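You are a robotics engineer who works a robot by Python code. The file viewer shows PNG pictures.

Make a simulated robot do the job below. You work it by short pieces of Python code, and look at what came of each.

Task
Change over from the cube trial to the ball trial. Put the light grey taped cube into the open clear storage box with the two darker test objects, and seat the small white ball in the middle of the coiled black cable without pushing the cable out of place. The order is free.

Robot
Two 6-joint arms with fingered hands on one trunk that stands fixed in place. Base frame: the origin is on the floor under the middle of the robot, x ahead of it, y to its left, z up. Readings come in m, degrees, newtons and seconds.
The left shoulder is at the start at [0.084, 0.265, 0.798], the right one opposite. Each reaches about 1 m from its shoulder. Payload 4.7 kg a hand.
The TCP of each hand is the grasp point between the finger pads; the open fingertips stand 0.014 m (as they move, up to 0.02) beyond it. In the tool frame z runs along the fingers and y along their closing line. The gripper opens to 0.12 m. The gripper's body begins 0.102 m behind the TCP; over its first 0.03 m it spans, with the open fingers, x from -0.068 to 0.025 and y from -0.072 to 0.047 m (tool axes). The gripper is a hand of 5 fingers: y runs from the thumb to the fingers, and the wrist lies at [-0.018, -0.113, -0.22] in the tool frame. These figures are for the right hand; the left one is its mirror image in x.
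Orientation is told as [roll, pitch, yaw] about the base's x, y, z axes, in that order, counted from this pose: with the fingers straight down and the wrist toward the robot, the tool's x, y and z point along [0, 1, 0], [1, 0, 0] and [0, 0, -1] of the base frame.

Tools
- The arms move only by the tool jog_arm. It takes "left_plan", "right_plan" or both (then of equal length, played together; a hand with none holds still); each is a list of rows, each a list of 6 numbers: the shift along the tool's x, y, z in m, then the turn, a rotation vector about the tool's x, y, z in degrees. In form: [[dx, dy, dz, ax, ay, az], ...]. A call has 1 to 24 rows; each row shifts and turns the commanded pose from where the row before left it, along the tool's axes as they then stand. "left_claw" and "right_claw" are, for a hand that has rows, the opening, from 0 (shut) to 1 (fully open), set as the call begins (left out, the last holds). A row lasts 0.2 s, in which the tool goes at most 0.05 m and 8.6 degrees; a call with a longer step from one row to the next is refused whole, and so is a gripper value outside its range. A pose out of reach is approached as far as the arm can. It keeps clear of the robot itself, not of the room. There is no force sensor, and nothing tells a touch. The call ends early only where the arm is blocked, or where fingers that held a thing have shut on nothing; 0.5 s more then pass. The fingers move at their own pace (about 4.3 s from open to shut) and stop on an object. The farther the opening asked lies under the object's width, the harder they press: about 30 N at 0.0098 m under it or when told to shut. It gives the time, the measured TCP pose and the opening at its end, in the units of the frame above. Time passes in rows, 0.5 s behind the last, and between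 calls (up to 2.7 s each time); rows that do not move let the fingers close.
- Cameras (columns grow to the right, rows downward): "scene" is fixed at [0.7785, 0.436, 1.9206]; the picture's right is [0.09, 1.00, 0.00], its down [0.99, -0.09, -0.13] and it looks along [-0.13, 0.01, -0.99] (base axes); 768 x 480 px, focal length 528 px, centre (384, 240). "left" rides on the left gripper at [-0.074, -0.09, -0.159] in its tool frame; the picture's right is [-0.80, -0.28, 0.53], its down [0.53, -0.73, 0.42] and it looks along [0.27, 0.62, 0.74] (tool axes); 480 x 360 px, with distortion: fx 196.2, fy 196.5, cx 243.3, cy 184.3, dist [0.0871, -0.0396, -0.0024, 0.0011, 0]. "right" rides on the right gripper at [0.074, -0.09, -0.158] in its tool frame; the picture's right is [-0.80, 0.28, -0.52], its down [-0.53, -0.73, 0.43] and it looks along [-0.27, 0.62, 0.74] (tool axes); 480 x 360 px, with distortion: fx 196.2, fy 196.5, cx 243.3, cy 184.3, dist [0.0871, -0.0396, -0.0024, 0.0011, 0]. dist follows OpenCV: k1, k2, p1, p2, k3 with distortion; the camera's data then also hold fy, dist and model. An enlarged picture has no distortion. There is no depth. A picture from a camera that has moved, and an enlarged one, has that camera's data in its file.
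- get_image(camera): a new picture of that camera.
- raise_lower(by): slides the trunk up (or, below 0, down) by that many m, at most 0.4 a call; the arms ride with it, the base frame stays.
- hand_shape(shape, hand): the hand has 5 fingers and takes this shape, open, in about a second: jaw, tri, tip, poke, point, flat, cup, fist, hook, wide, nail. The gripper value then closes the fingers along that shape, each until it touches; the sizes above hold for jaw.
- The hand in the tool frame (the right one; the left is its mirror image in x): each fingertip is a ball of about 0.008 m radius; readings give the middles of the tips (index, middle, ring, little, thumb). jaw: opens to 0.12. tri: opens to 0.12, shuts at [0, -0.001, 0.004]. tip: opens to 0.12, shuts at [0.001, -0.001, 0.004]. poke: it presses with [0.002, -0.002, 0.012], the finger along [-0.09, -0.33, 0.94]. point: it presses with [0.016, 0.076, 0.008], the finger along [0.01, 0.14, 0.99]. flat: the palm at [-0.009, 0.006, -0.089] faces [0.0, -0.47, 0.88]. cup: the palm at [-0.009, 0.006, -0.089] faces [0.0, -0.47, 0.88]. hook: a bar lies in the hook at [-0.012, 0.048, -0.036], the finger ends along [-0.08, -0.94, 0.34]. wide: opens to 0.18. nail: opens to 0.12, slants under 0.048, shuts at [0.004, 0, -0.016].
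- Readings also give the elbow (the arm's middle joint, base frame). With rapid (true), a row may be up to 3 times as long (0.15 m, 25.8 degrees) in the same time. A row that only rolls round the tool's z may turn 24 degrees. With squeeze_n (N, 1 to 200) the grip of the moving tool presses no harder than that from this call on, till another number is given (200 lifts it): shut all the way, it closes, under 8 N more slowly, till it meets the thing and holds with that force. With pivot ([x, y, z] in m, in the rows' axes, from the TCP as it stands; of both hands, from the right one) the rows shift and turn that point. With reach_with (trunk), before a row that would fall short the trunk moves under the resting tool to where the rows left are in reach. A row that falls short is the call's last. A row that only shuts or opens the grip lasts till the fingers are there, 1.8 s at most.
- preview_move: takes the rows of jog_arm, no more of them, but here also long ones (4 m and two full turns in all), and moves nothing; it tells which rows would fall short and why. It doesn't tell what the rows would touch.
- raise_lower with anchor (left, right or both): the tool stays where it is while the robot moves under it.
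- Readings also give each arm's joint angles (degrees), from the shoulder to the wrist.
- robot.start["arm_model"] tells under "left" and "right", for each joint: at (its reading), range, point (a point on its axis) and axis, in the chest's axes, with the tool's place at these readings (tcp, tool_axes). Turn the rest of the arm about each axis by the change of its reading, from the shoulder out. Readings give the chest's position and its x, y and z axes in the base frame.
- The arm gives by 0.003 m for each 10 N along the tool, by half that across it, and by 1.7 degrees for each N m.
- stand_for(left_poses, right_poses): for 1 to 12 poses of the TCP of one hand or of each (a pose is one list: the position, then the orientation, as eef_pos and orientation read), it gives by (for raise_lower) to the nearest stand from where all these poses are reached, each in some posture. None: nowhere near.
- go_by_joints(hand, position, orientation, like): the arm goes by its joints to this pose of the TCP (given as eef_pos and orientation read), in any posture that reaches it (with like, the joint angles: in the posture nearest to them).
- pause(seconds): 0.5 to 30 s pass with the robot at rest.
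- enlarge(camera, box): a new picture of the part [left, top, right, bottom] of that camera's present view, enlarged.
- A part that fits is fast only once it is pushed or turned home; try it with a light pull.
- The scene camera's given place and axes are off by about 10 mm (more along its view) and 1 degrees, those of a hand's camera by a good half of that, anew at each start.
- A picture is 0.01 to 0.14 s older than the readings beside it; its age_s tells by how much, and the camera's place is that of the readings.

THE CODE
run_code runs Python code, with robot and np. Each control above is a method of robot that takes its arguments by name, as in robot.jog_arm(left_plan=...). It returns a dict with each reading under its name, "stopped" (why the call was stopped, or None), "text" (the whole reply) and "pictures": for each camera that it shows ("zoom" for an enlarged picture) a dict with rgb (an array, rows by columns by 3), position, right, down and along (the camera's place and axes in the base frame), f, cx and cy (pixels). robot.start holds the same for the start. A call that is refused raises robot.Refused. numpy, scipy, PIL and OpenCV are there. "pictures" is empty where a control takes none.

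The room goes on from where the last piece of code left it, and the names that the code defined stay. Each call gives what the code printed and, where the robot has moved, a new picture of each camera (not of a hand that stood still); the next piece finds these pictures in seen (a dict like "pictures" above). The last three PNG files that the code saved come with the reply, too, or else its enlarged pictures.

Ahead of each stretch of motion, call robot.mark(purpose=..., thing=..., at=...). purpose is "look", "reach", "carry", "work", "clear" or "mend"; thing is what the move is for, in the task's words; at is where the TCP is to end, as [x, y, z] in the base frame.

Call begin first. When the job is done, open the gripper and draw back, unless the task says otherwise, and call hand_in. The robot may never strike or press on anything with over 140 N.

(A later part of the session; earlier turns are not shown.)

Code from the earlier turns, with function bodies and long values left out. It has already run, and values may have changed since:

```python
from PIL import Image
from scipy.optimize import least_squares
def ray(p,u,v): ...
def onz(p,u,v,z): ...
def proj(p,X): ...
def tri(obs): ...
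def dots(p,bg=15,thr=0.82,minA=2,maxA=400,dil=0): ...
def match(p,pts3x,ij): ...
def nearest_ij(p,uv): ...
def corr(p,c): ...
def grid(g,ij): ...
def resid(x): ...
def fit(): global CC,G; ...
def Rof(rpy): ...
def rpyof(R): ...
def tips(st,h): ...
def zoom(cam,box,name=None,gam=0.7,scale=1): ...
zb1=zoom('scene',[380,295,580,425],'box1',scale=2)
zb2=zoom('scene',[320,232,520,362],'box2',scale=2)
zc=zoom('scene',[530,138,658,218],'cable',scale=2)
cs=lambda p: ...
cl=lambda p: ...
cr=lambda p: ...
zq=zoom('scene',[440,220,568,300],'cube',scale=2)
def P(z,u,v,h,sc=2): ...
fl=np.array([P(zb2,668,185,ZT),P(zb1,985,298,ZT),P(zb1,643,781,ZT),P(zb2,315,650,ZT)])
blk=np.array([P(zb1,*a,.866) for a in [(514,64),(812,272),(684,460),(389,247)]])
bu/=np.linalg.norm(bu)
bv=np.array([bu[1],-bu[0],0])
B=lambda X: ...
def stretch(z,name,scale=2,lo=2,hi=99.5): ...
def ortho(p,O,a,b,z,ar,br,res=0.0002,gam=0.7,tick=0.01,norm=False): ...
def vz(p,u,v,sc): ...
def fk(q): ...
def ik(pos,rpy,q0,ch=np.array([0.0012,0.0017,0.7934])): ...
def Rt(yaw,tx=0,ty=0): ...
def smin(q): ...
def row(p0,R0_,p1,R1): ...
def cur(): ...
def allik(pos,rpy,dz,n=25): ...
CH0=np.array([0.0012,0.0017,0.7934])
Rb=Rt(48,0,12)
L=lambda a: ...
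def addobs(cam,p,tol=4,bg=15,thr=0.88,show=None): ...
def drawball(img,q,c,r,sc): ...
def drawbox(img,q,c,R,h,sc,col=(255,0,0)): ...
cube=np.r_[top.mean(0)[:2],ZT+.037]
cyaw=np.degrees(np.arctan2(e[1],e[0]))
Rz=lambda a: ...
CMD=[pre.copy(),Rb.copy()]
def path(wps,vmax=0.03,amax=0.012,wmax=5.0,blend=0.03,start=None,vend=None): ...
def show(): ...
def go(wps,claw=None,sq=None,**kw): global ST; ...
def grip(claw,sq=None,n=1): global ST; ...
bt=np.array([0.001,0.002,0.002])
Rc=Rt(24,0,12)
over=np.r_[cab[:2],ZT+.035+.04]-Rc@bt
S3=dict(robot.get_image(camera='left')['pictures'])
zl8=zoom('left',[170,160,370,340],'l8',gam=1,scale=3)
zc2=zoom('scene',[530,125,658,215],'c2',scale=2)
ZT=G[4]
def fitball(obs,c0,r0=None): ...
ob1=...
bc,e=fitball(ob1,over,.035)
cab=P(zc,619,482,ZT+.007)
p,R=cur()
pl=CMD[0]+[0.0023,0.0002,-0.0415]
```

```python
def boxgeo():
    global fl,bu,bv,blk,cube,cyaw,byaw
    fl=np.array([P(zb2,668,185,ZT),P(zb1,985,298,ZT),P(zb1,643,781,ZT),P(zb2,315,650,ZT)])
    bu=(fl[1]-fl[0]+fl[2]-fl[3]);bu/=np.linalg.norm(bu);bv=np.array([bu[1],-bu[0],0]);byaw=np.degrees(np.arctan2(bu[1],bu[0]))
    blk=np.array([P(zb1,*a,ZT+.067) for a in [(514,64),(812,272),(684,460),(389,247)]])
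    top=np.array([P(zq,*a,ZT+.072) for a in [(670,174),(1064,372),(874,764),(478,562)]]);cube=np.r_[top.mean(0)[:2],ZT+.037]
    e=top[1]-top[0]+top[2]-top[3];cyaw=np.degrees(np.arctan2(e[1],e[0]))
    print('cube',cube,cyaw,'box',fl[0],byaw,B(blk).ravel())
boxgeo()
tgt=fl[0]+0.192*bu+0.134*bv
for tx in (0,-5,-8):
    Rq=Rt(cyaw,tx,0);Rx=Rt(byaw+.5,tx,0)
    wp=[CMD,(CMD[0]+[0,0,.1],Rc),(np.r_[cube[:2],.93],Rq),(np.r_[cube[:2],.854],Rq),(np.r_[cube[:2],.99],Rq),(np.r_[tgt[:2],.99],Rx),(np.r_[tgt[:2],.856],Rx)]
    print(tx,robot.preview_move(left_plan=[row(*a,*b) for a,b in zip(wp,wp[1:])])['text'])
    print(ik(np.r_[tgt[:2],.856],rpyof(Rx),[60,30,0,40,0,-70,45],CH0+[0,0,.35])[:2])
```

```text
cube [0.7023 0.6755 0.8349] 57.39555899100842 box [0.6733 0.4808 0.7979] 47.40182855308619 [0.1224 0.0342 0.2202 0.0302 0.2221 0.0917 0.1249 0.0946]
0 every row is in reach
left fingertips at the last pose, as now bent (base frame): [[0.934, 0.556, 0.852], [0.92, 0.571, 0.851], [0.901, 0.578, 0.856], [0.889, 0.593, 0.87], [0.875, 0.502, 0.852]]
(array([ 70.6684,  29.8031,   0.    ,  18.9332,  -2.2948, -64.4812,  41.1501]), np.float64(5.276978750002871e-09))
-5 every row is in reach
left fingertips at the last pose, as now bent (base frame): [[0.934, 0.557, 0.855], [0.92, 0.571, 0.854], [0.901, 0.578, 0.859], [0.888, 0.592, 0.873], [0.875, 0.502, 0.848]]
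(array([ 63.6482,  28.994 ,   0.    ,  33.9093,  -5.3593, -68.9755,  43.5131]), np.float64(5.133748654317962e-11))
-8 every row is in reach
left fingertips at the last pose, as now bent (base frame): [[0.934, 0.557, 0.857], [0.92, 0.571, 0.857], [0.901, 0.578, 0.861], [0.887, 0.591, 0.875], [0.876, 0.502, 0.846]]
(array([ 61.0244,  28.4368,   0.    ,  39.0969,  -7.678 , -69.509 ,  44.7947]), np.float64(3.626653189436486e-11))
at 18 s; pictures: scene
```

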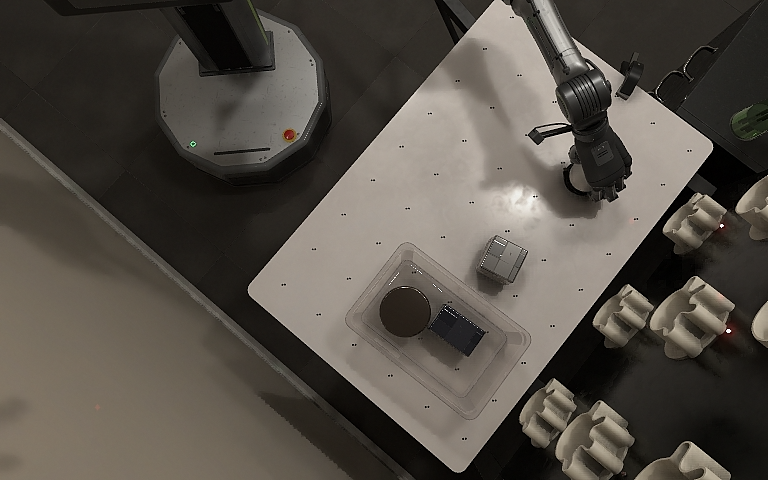

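```python
Rq=Rt(cyaw,-6,0)
gc=np.r_[cube[:2],ZT+.056]-Rq[:,0]*0.006
up=CMD[0]+[0,0,.11]
robot.mark(purpose='clear',thing='small white ball',at=L(CMD[0]))
grip(0.088/0.12)
robot.mark(purpose='reach',thing='light grey taped cube',at=L(gc))
go([(up,Rc),(gc+[0,0,.10],Rq),(gc+[0,0,.055],Rq)],claw=0.105/0.12,vmax=0.04,amax=0.012,blend=0.045,wmax=7)
zc4=zoom('scene',[530,138,658,218],'c4',scale=2)
zl10=zoom('left',[170,140,390,340],'l10',gam=1,scale=3)
img=np.array(Image.open('l10.png'));drawbox(img,cl(zl10),cube,Rz(cyaw),.037,3);Image.fromarray(img).save('l10.png')
```

```text
stopped None t 20.2 pos [0.5365, 0.8791, 0.8319] [11.9, 0.2, 24.0] cmd [0.536  0.8793 0.8325] [12.  0. 24.] gap 0.0878 
tips [[-0.007, 0.0507, 0.0054], [0.0138, 0.0514, 0.0049], [0.033, 0.0541, -0.0002], [0.0494, 0.0493, -0.0154], [-0.0001, -0.0535, 0.0038]] 
q [8.5, 76.2, 0.0, 69.9, 58.0, -57.5, 7.4] elbow [0.1393, 0.6781, 1.049]
14 rows
stopped None t 23.5 pos [0.7073, 0.6732, 0.9073] [-0.1, -6.2, 57.4] cmd [0.7073 0.6723 0.9089] [ 0.     -6.     57.3956] gap 0.105 
tips [[-0.0069, 0.0604, 0.0051], [0.0138, 0.0605, 0.0047], [0.0328, 0.0626, 0.0005], [0.0497, 0.0578, -0.0174], [-0.0014, -0.0623, 0.0041]] 
q [37.2, 51.1, 0.0, 83.5, 13.4, -96.7, 50.6] elbow [0.323, 0.5696, 0.9656]
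at 24 s; pictures: scene, left, c4.png, l10.png
```

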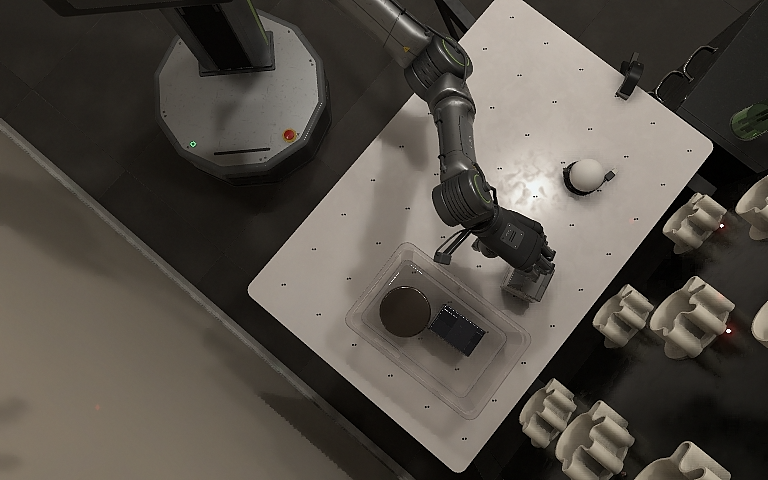

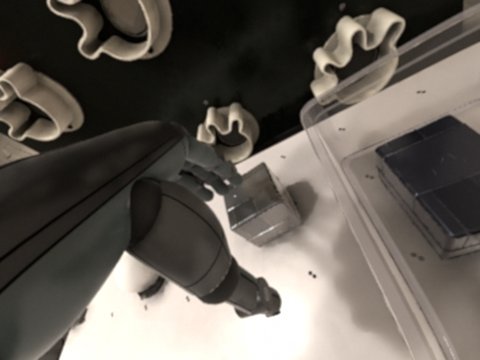

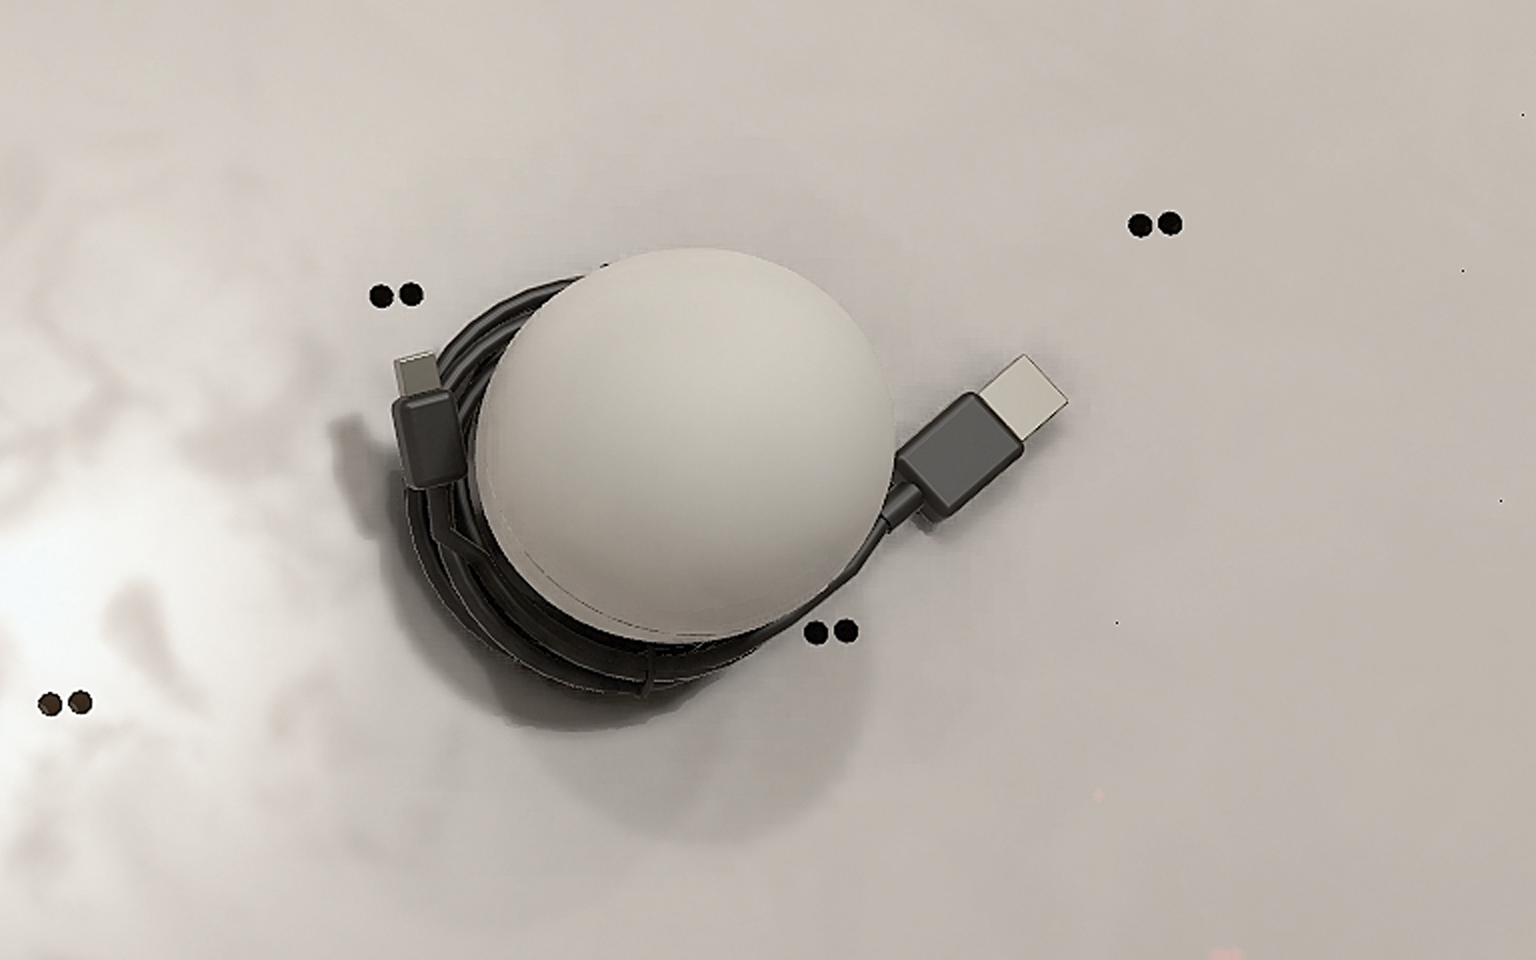

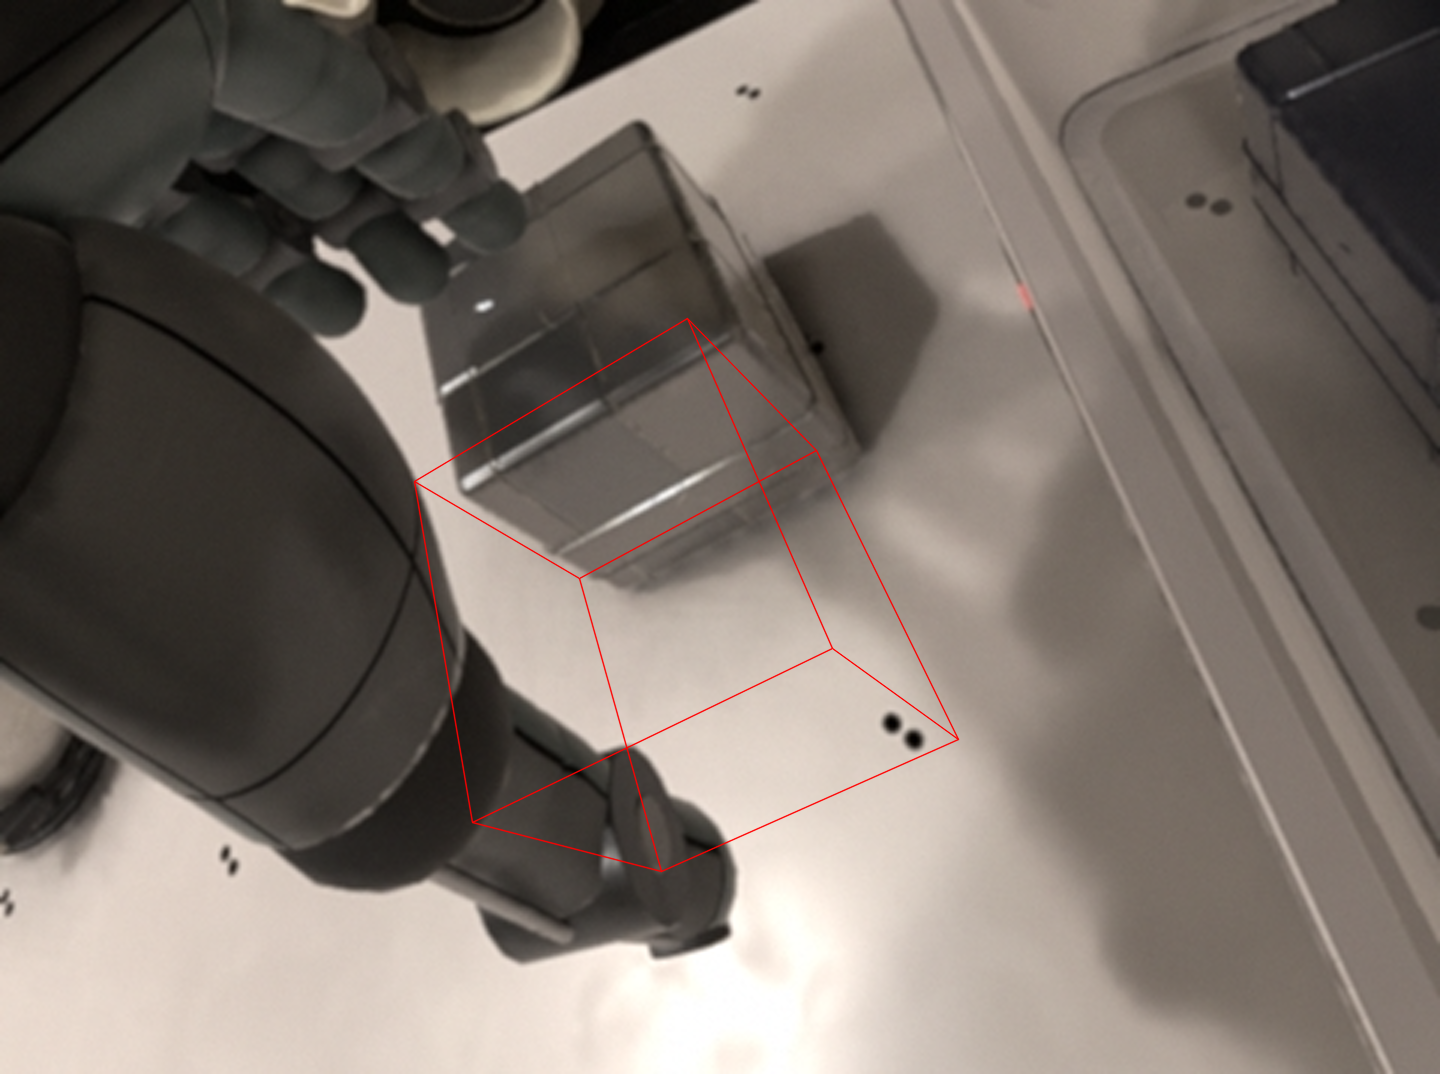

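```python
zq2=zoom('scene',[464,240,592,320],'cube2',scale=2)
zl11=zoom('left',[205,155,325,255],'l11',gam=0.8,scale=3)
zb3=zoom('scene',[320,232,560,430],'box3',scale=2)
print(robot.get_image(camera='scene')['text'])
```

```text
taken
at 24 s; pictures: cube2.png, l11.png, box3.png
```

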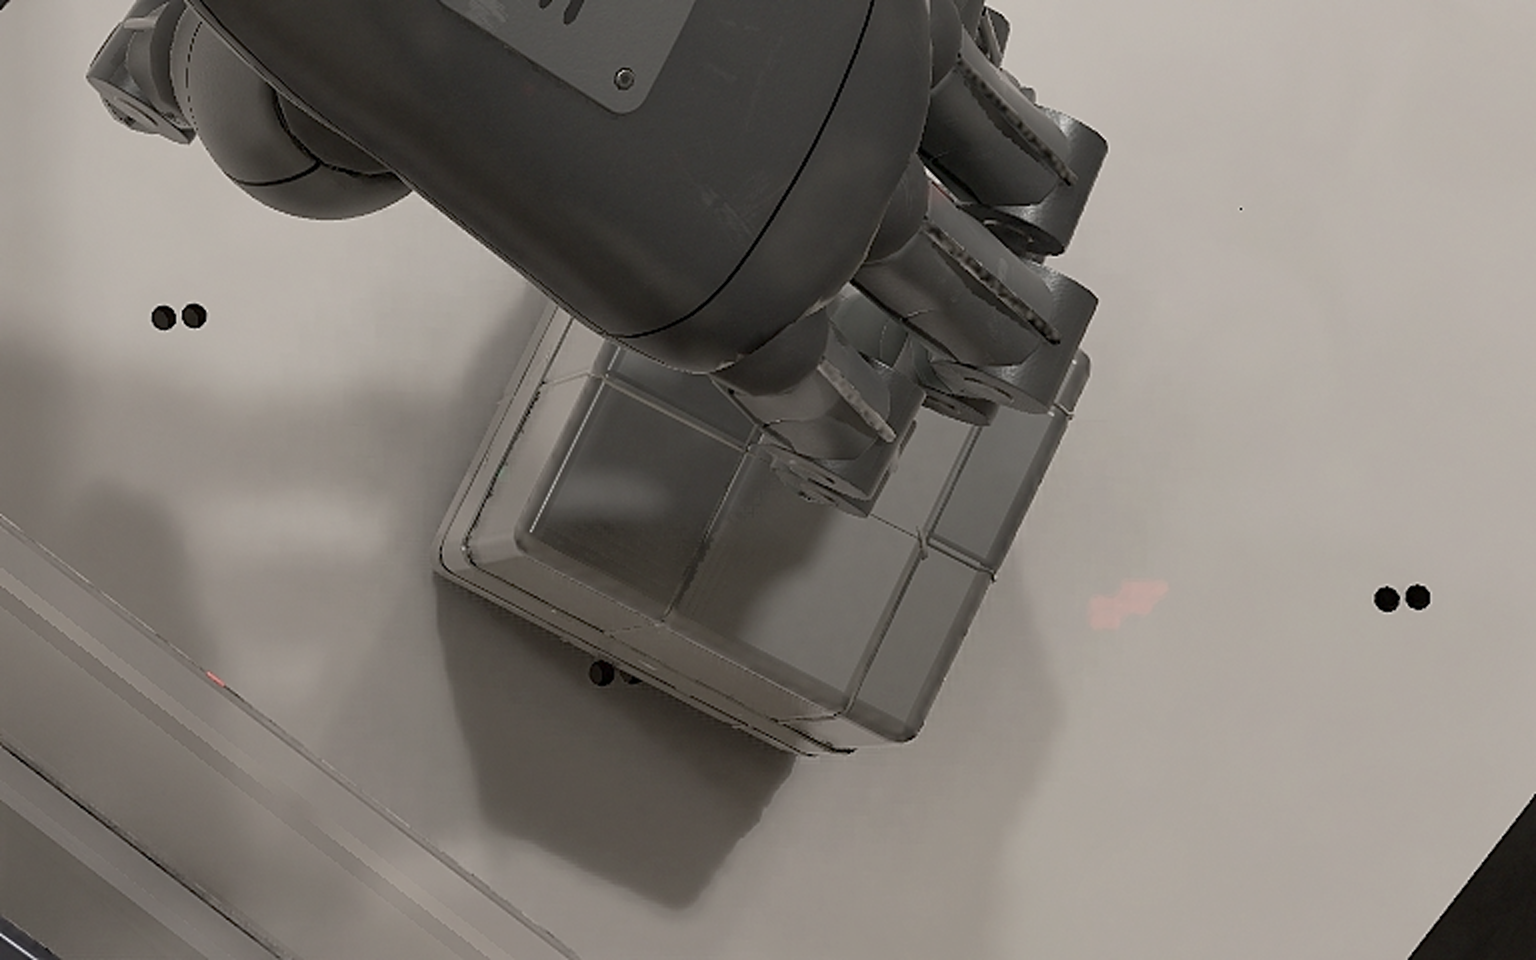

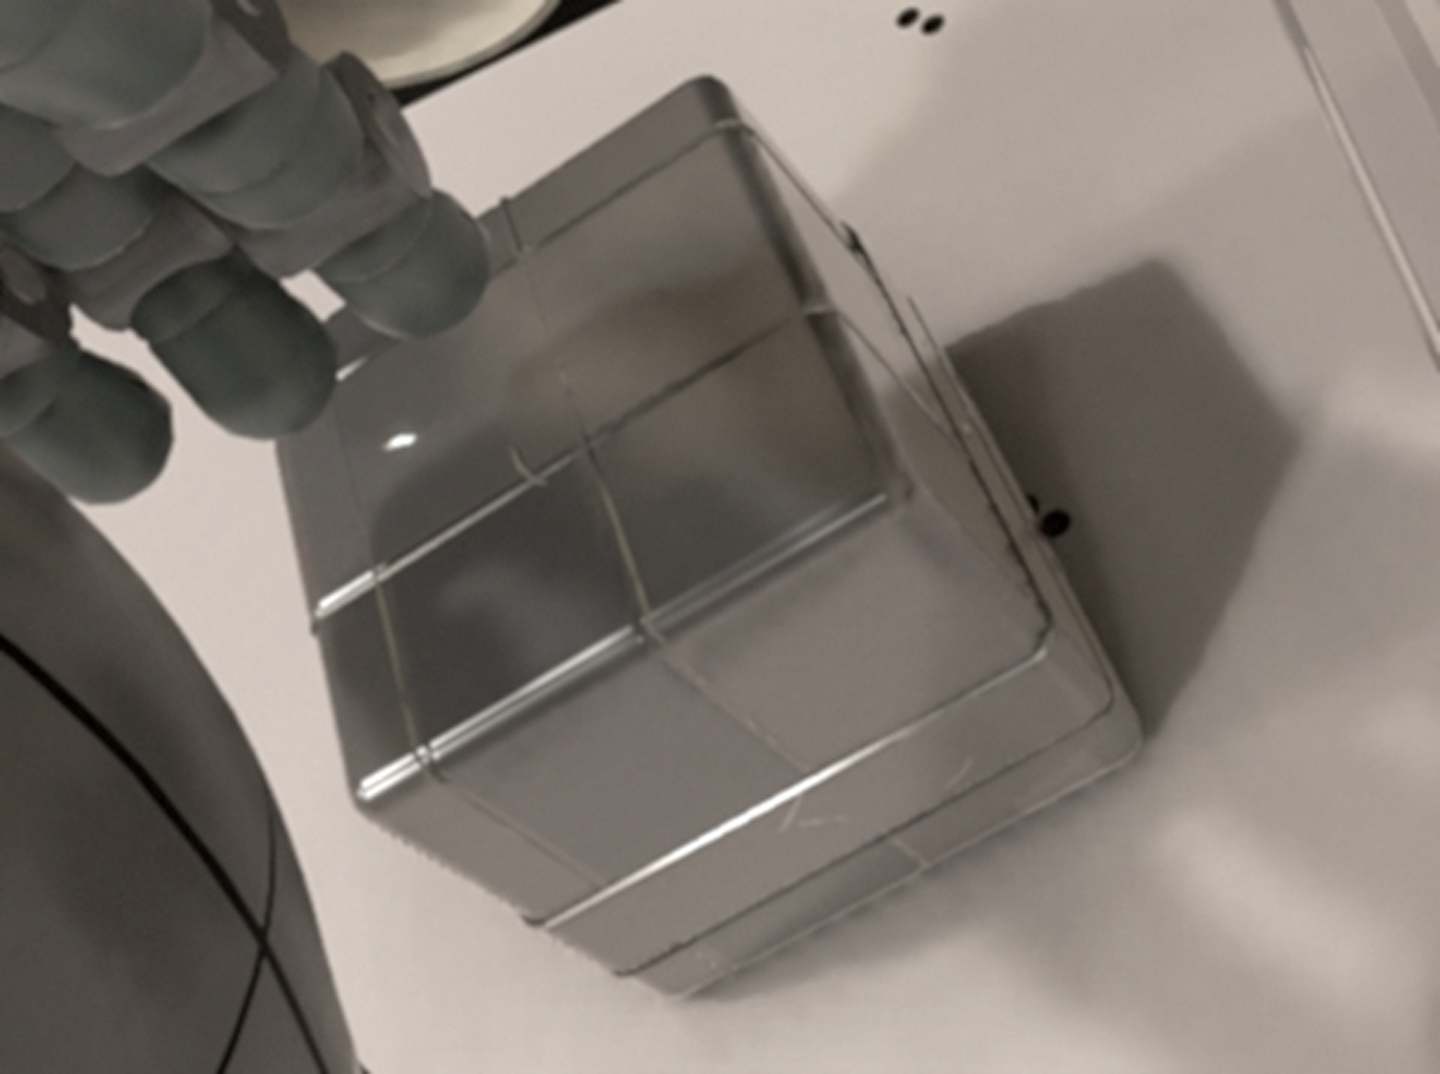

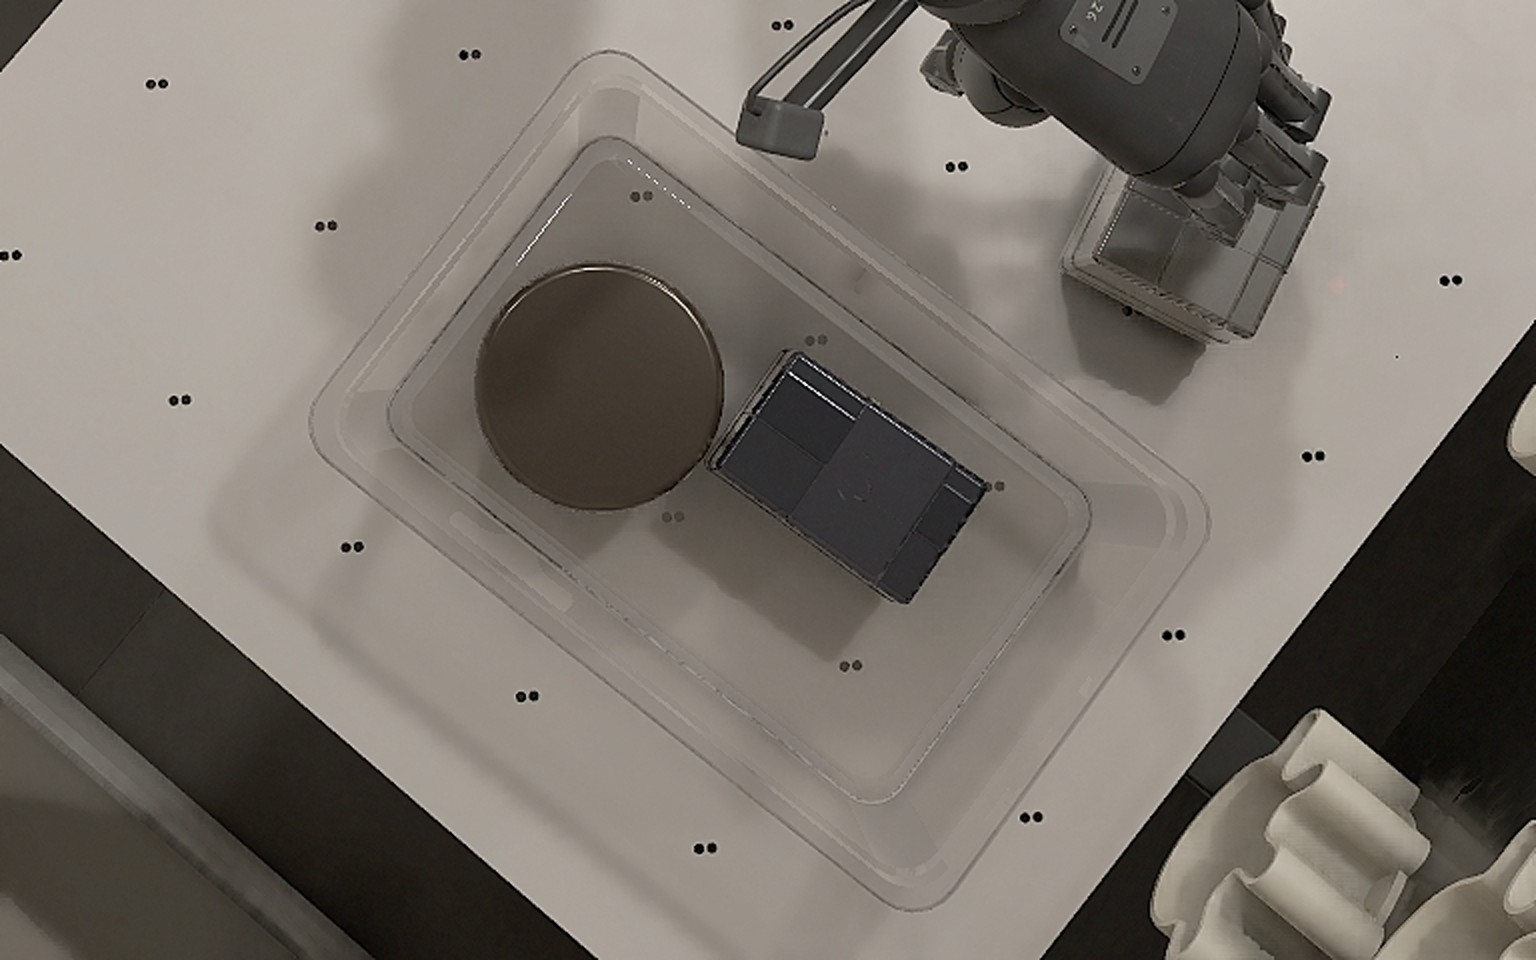

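```python
S4=dict(robot.get_image(camera='left')['pictures'])
addobs('left',S4['left'],bg=21);s=fit();ZT=G[4];boxgeo()
old=np.array([P(zq,*a,ZT+.074) for a in [(888,558),(717,462),(624,637),(958,592),(572,390)]])
new=np.array([P(zq2,*a,ZT+.074) for a in [(922,545),(751,450),(661,622),(994,577),(601,377)]])
print(new-old)
FE=(old-cube)@Rz(cyaw);print(FE)
cube2=cube+(new-old).mean(0);print(cube2,B(cube2))
print('cross',tri([(cs(zq2),751/2,450/2),(cl(zl11),586/3,446/3)]),tri([(cs(zq2),922/2,545/2),(cl(zl11),521/3,254/3)]))
img=np.array(Image.open('l11.png'));drawbox(img,cl(zl11),cube2,Rz(cyaw),.037,3);Image.fromarray(img).save('l11.png')
```

```text
left 6 [([1, 3], [0.2, 0.5]), ([5, 3], [0.4, 0.3]), ([5, 5], [0.3, 0.5]), ([6, 3], [0.6, -0.1]), ([6, 5], [0.4, 0.3]), ([7, 5], [0.5, -0.1])]
grid [ 0.1424  0.7761 -0.7849  0.1     0.7983] sd [0.0005 0.0004 0.0006 0.0001 0.001 ]
[[ -2.39   2.61 -21.65  -0.07  -0.6   -0.11]
 [ -1.11  -0.75   4.73   0.17   0.32  -0.45]
 [  2.98   0.38   2.32  -0.03  -0.53  -0.43]]
rms 0.7153407515898756 max 2.8989298413764737
cube [0.7026 0.6753 0.8353] 57.3628480162466 box [0.6735 0.4805 0.7983] 47.369378729896965 [0.1224 0.0342 0.2201 0.0302 0.2221 0.0917 0.1248 0.0946]
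[[0.0429 0.049  0.    ]
 [0.0433 0.0492 0.    ]
 [0.0425 0.0497 0.    ]
 [0.0425 0.0493 0.    ]
 [0.0432 0.0486 0.    ]]
[[ 0.0238 -0.0053  0.037 ]
 [-0.0088 -0.0038  0.037 ]
 [-0.0098 -0.0377  0.037 ]
 [ 0.0368 -0.005   0.037 ]
 [-0.0359 -0.004   0.037 ]]
[0.7455 0.7245 0.8353] [ 0.2282 -0.1123]
cross (array([0.7445, 0.715 , 0.8723]), [np.float64(0.00018033794958754654), np.float64(0.0001803379495873633)]) (array([0.7626, 0.7411, 0.8742]), [np.float64(0.00020885692491629285), np.float64(0.00020885692491628873)])
at 24 s; pictures: l11.png
```

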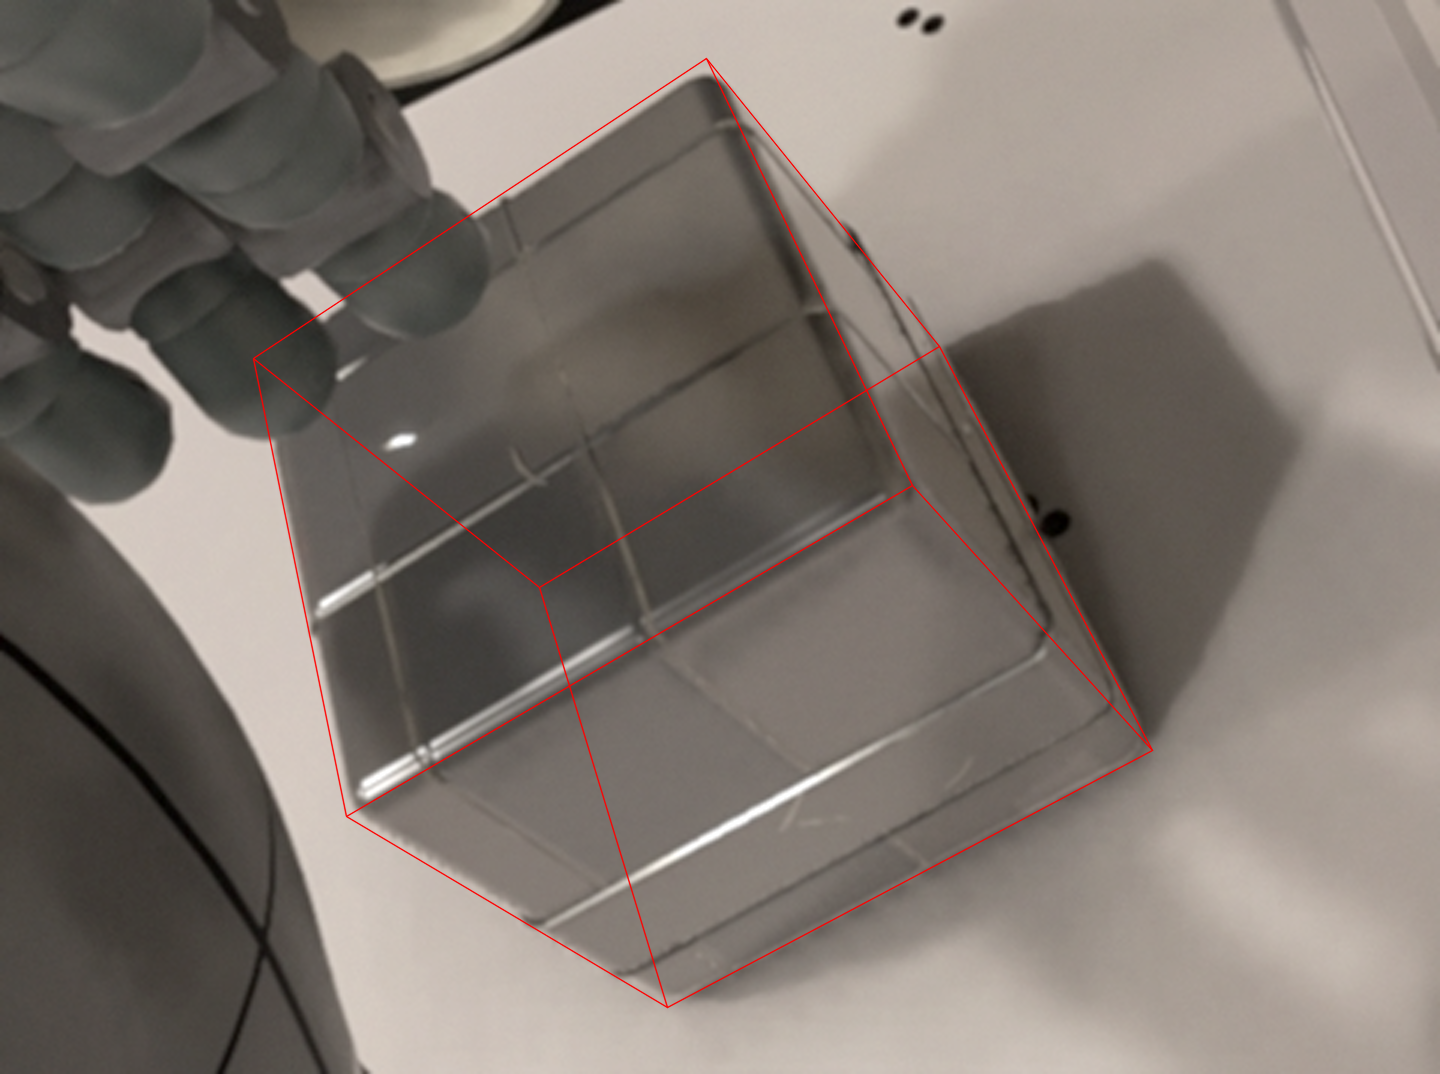

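```python
cyaw2=cyaw+0.6;Rq=Rt(cyaw2,-6,0)
gc=np.r_[cube2[:2],ZT+.057]-Rq[:,0]*0.007
robot.mark(purpose='reach',thing='light grey taped cube',at=L(gc))
go([(gc+[0,0,.056],Rq),(gc,Rq)],claw=0.098/0.12,vmax=0.022,amax=0.012,blend=0.018,vend=0.007)
zq3=zoom('scene',[464,240,592,320],'cube3',scale=2)
zl12=zoom('left',[190,150,370,330],'l12',gam=0.8,scale=3)
img=np.array(Image.open('l12.png'));drawbox(img,cl(zl12),cube2,Rz(cyaw2),.037,3);Image.fromarray(img).save('l12.png')
```

```text
8 rows
stopped None t 25.8 pos [0.7516, 0.7203, 0.8551] [0.1, -5.9, 57.8] cmd [0.7514 0.7207 0.8553] [ 0.     -6.     57.9628] gap 0.0991 
tips [[-0.0065, 0.0567, 0.0052], [0.0134, 0.057, 0.0048], [0.0334, 0.058, -0.0005], [0.0513, 0.0588, -0.0183], [0.0004, -0.0591, 0.0037]] 
q [41.6, 48.0, 0.0, 63.7, 9.7, -81.7, 46.3] elbow [0.355, 0.5498, 0.9744]
at 26 s; pictures: scene, left, cube3.png, l12.png
```

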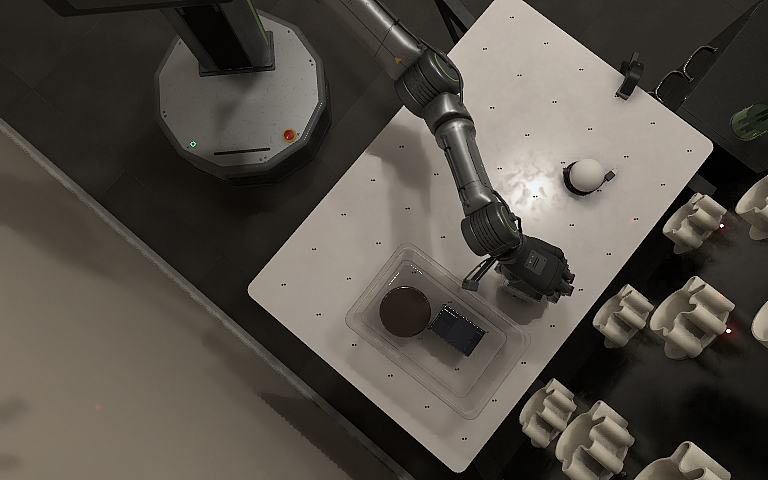

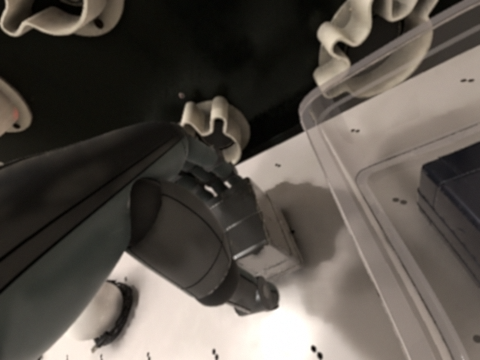

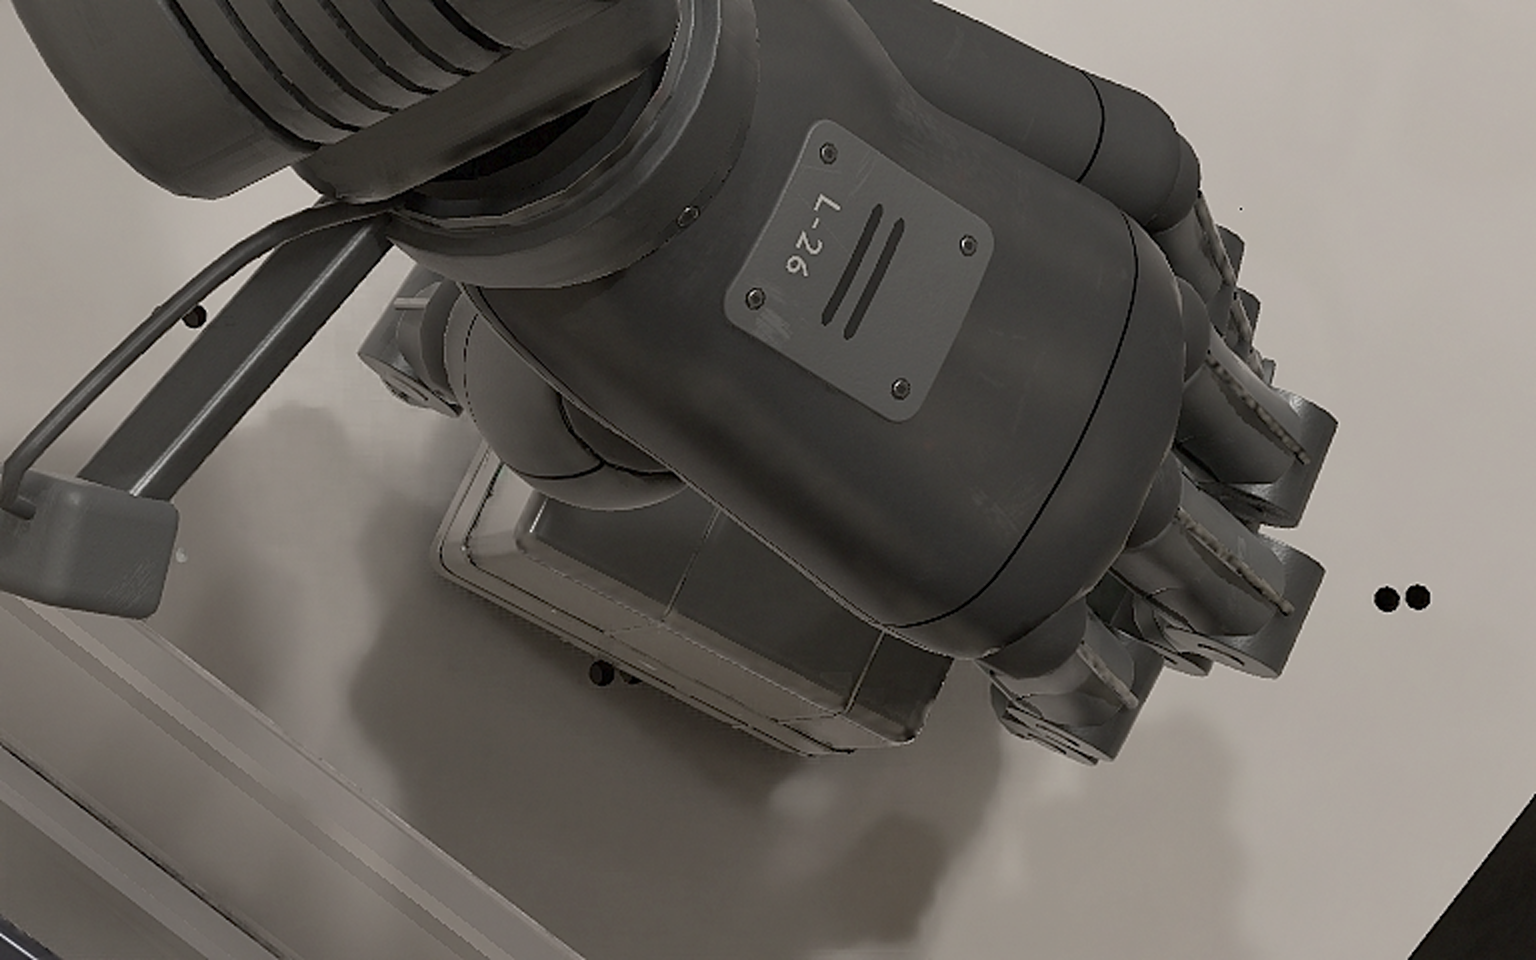

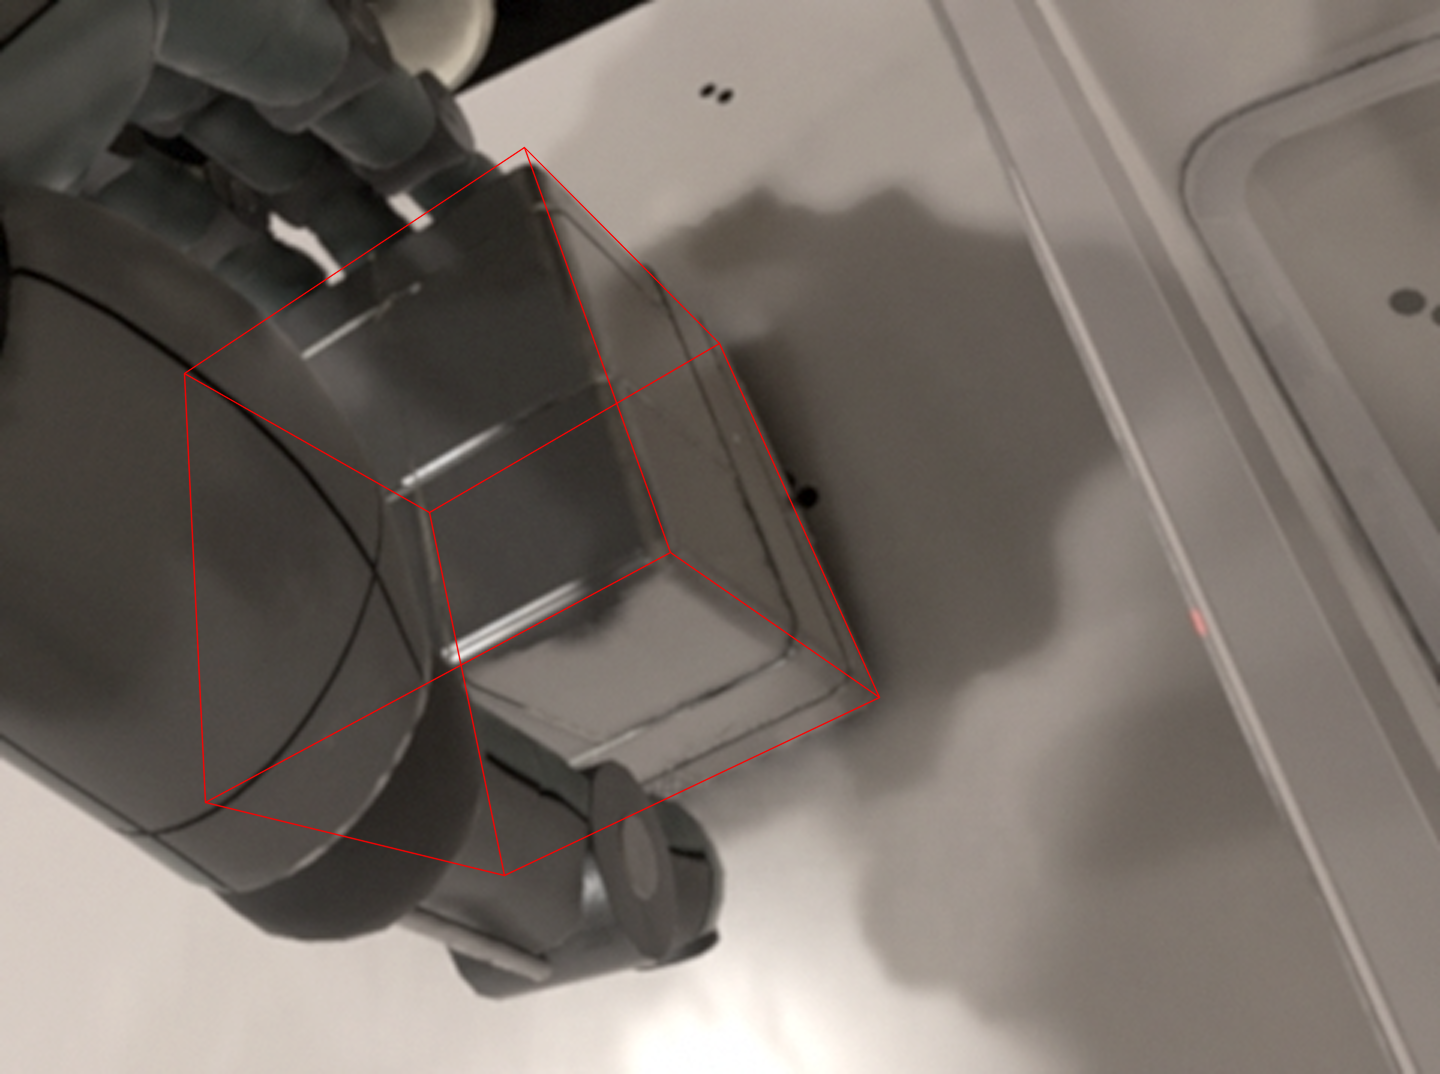

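```python
grip(0.062/0.12,sq=22)
zq4=zoom('scene',[464,240,592,320],'cube4',scale=2)
zl13=zoom('left',[190,150,370,330],'l13',gam=0.8,scale=3)
img=np.array(Image.open('l13.png'));drawbox(img,cl(zl13),cube2,Rz(cyaw2),.037,3);Image.fromarray(img).save('l13.png')
```

```text
stopped None t 27.4 pos [0.7515, 0.7204, 0.855] [0.1, -5.9, 57.8] cmd [0.7514 0.7207 0.8553] [ 0.     -6.     57.9628] gap 0.0673 
tips [[-0.0064, 0.0419, 0.0048], [0.0133, 0.043, 0.0045], [0.0326, 0.0435, -0.0003], [0.0512, 0.0437, -0.0146], [-0.0017, -0.0436, 0.0038]] 
q [41.7, 48.0, 0.0, 63.6, 9.8, -81.7, 46.3] elbow [0.3542, 0.5486, 0.97]
at 27 s; pictures: scene, left, cube4.png, l13.png
```

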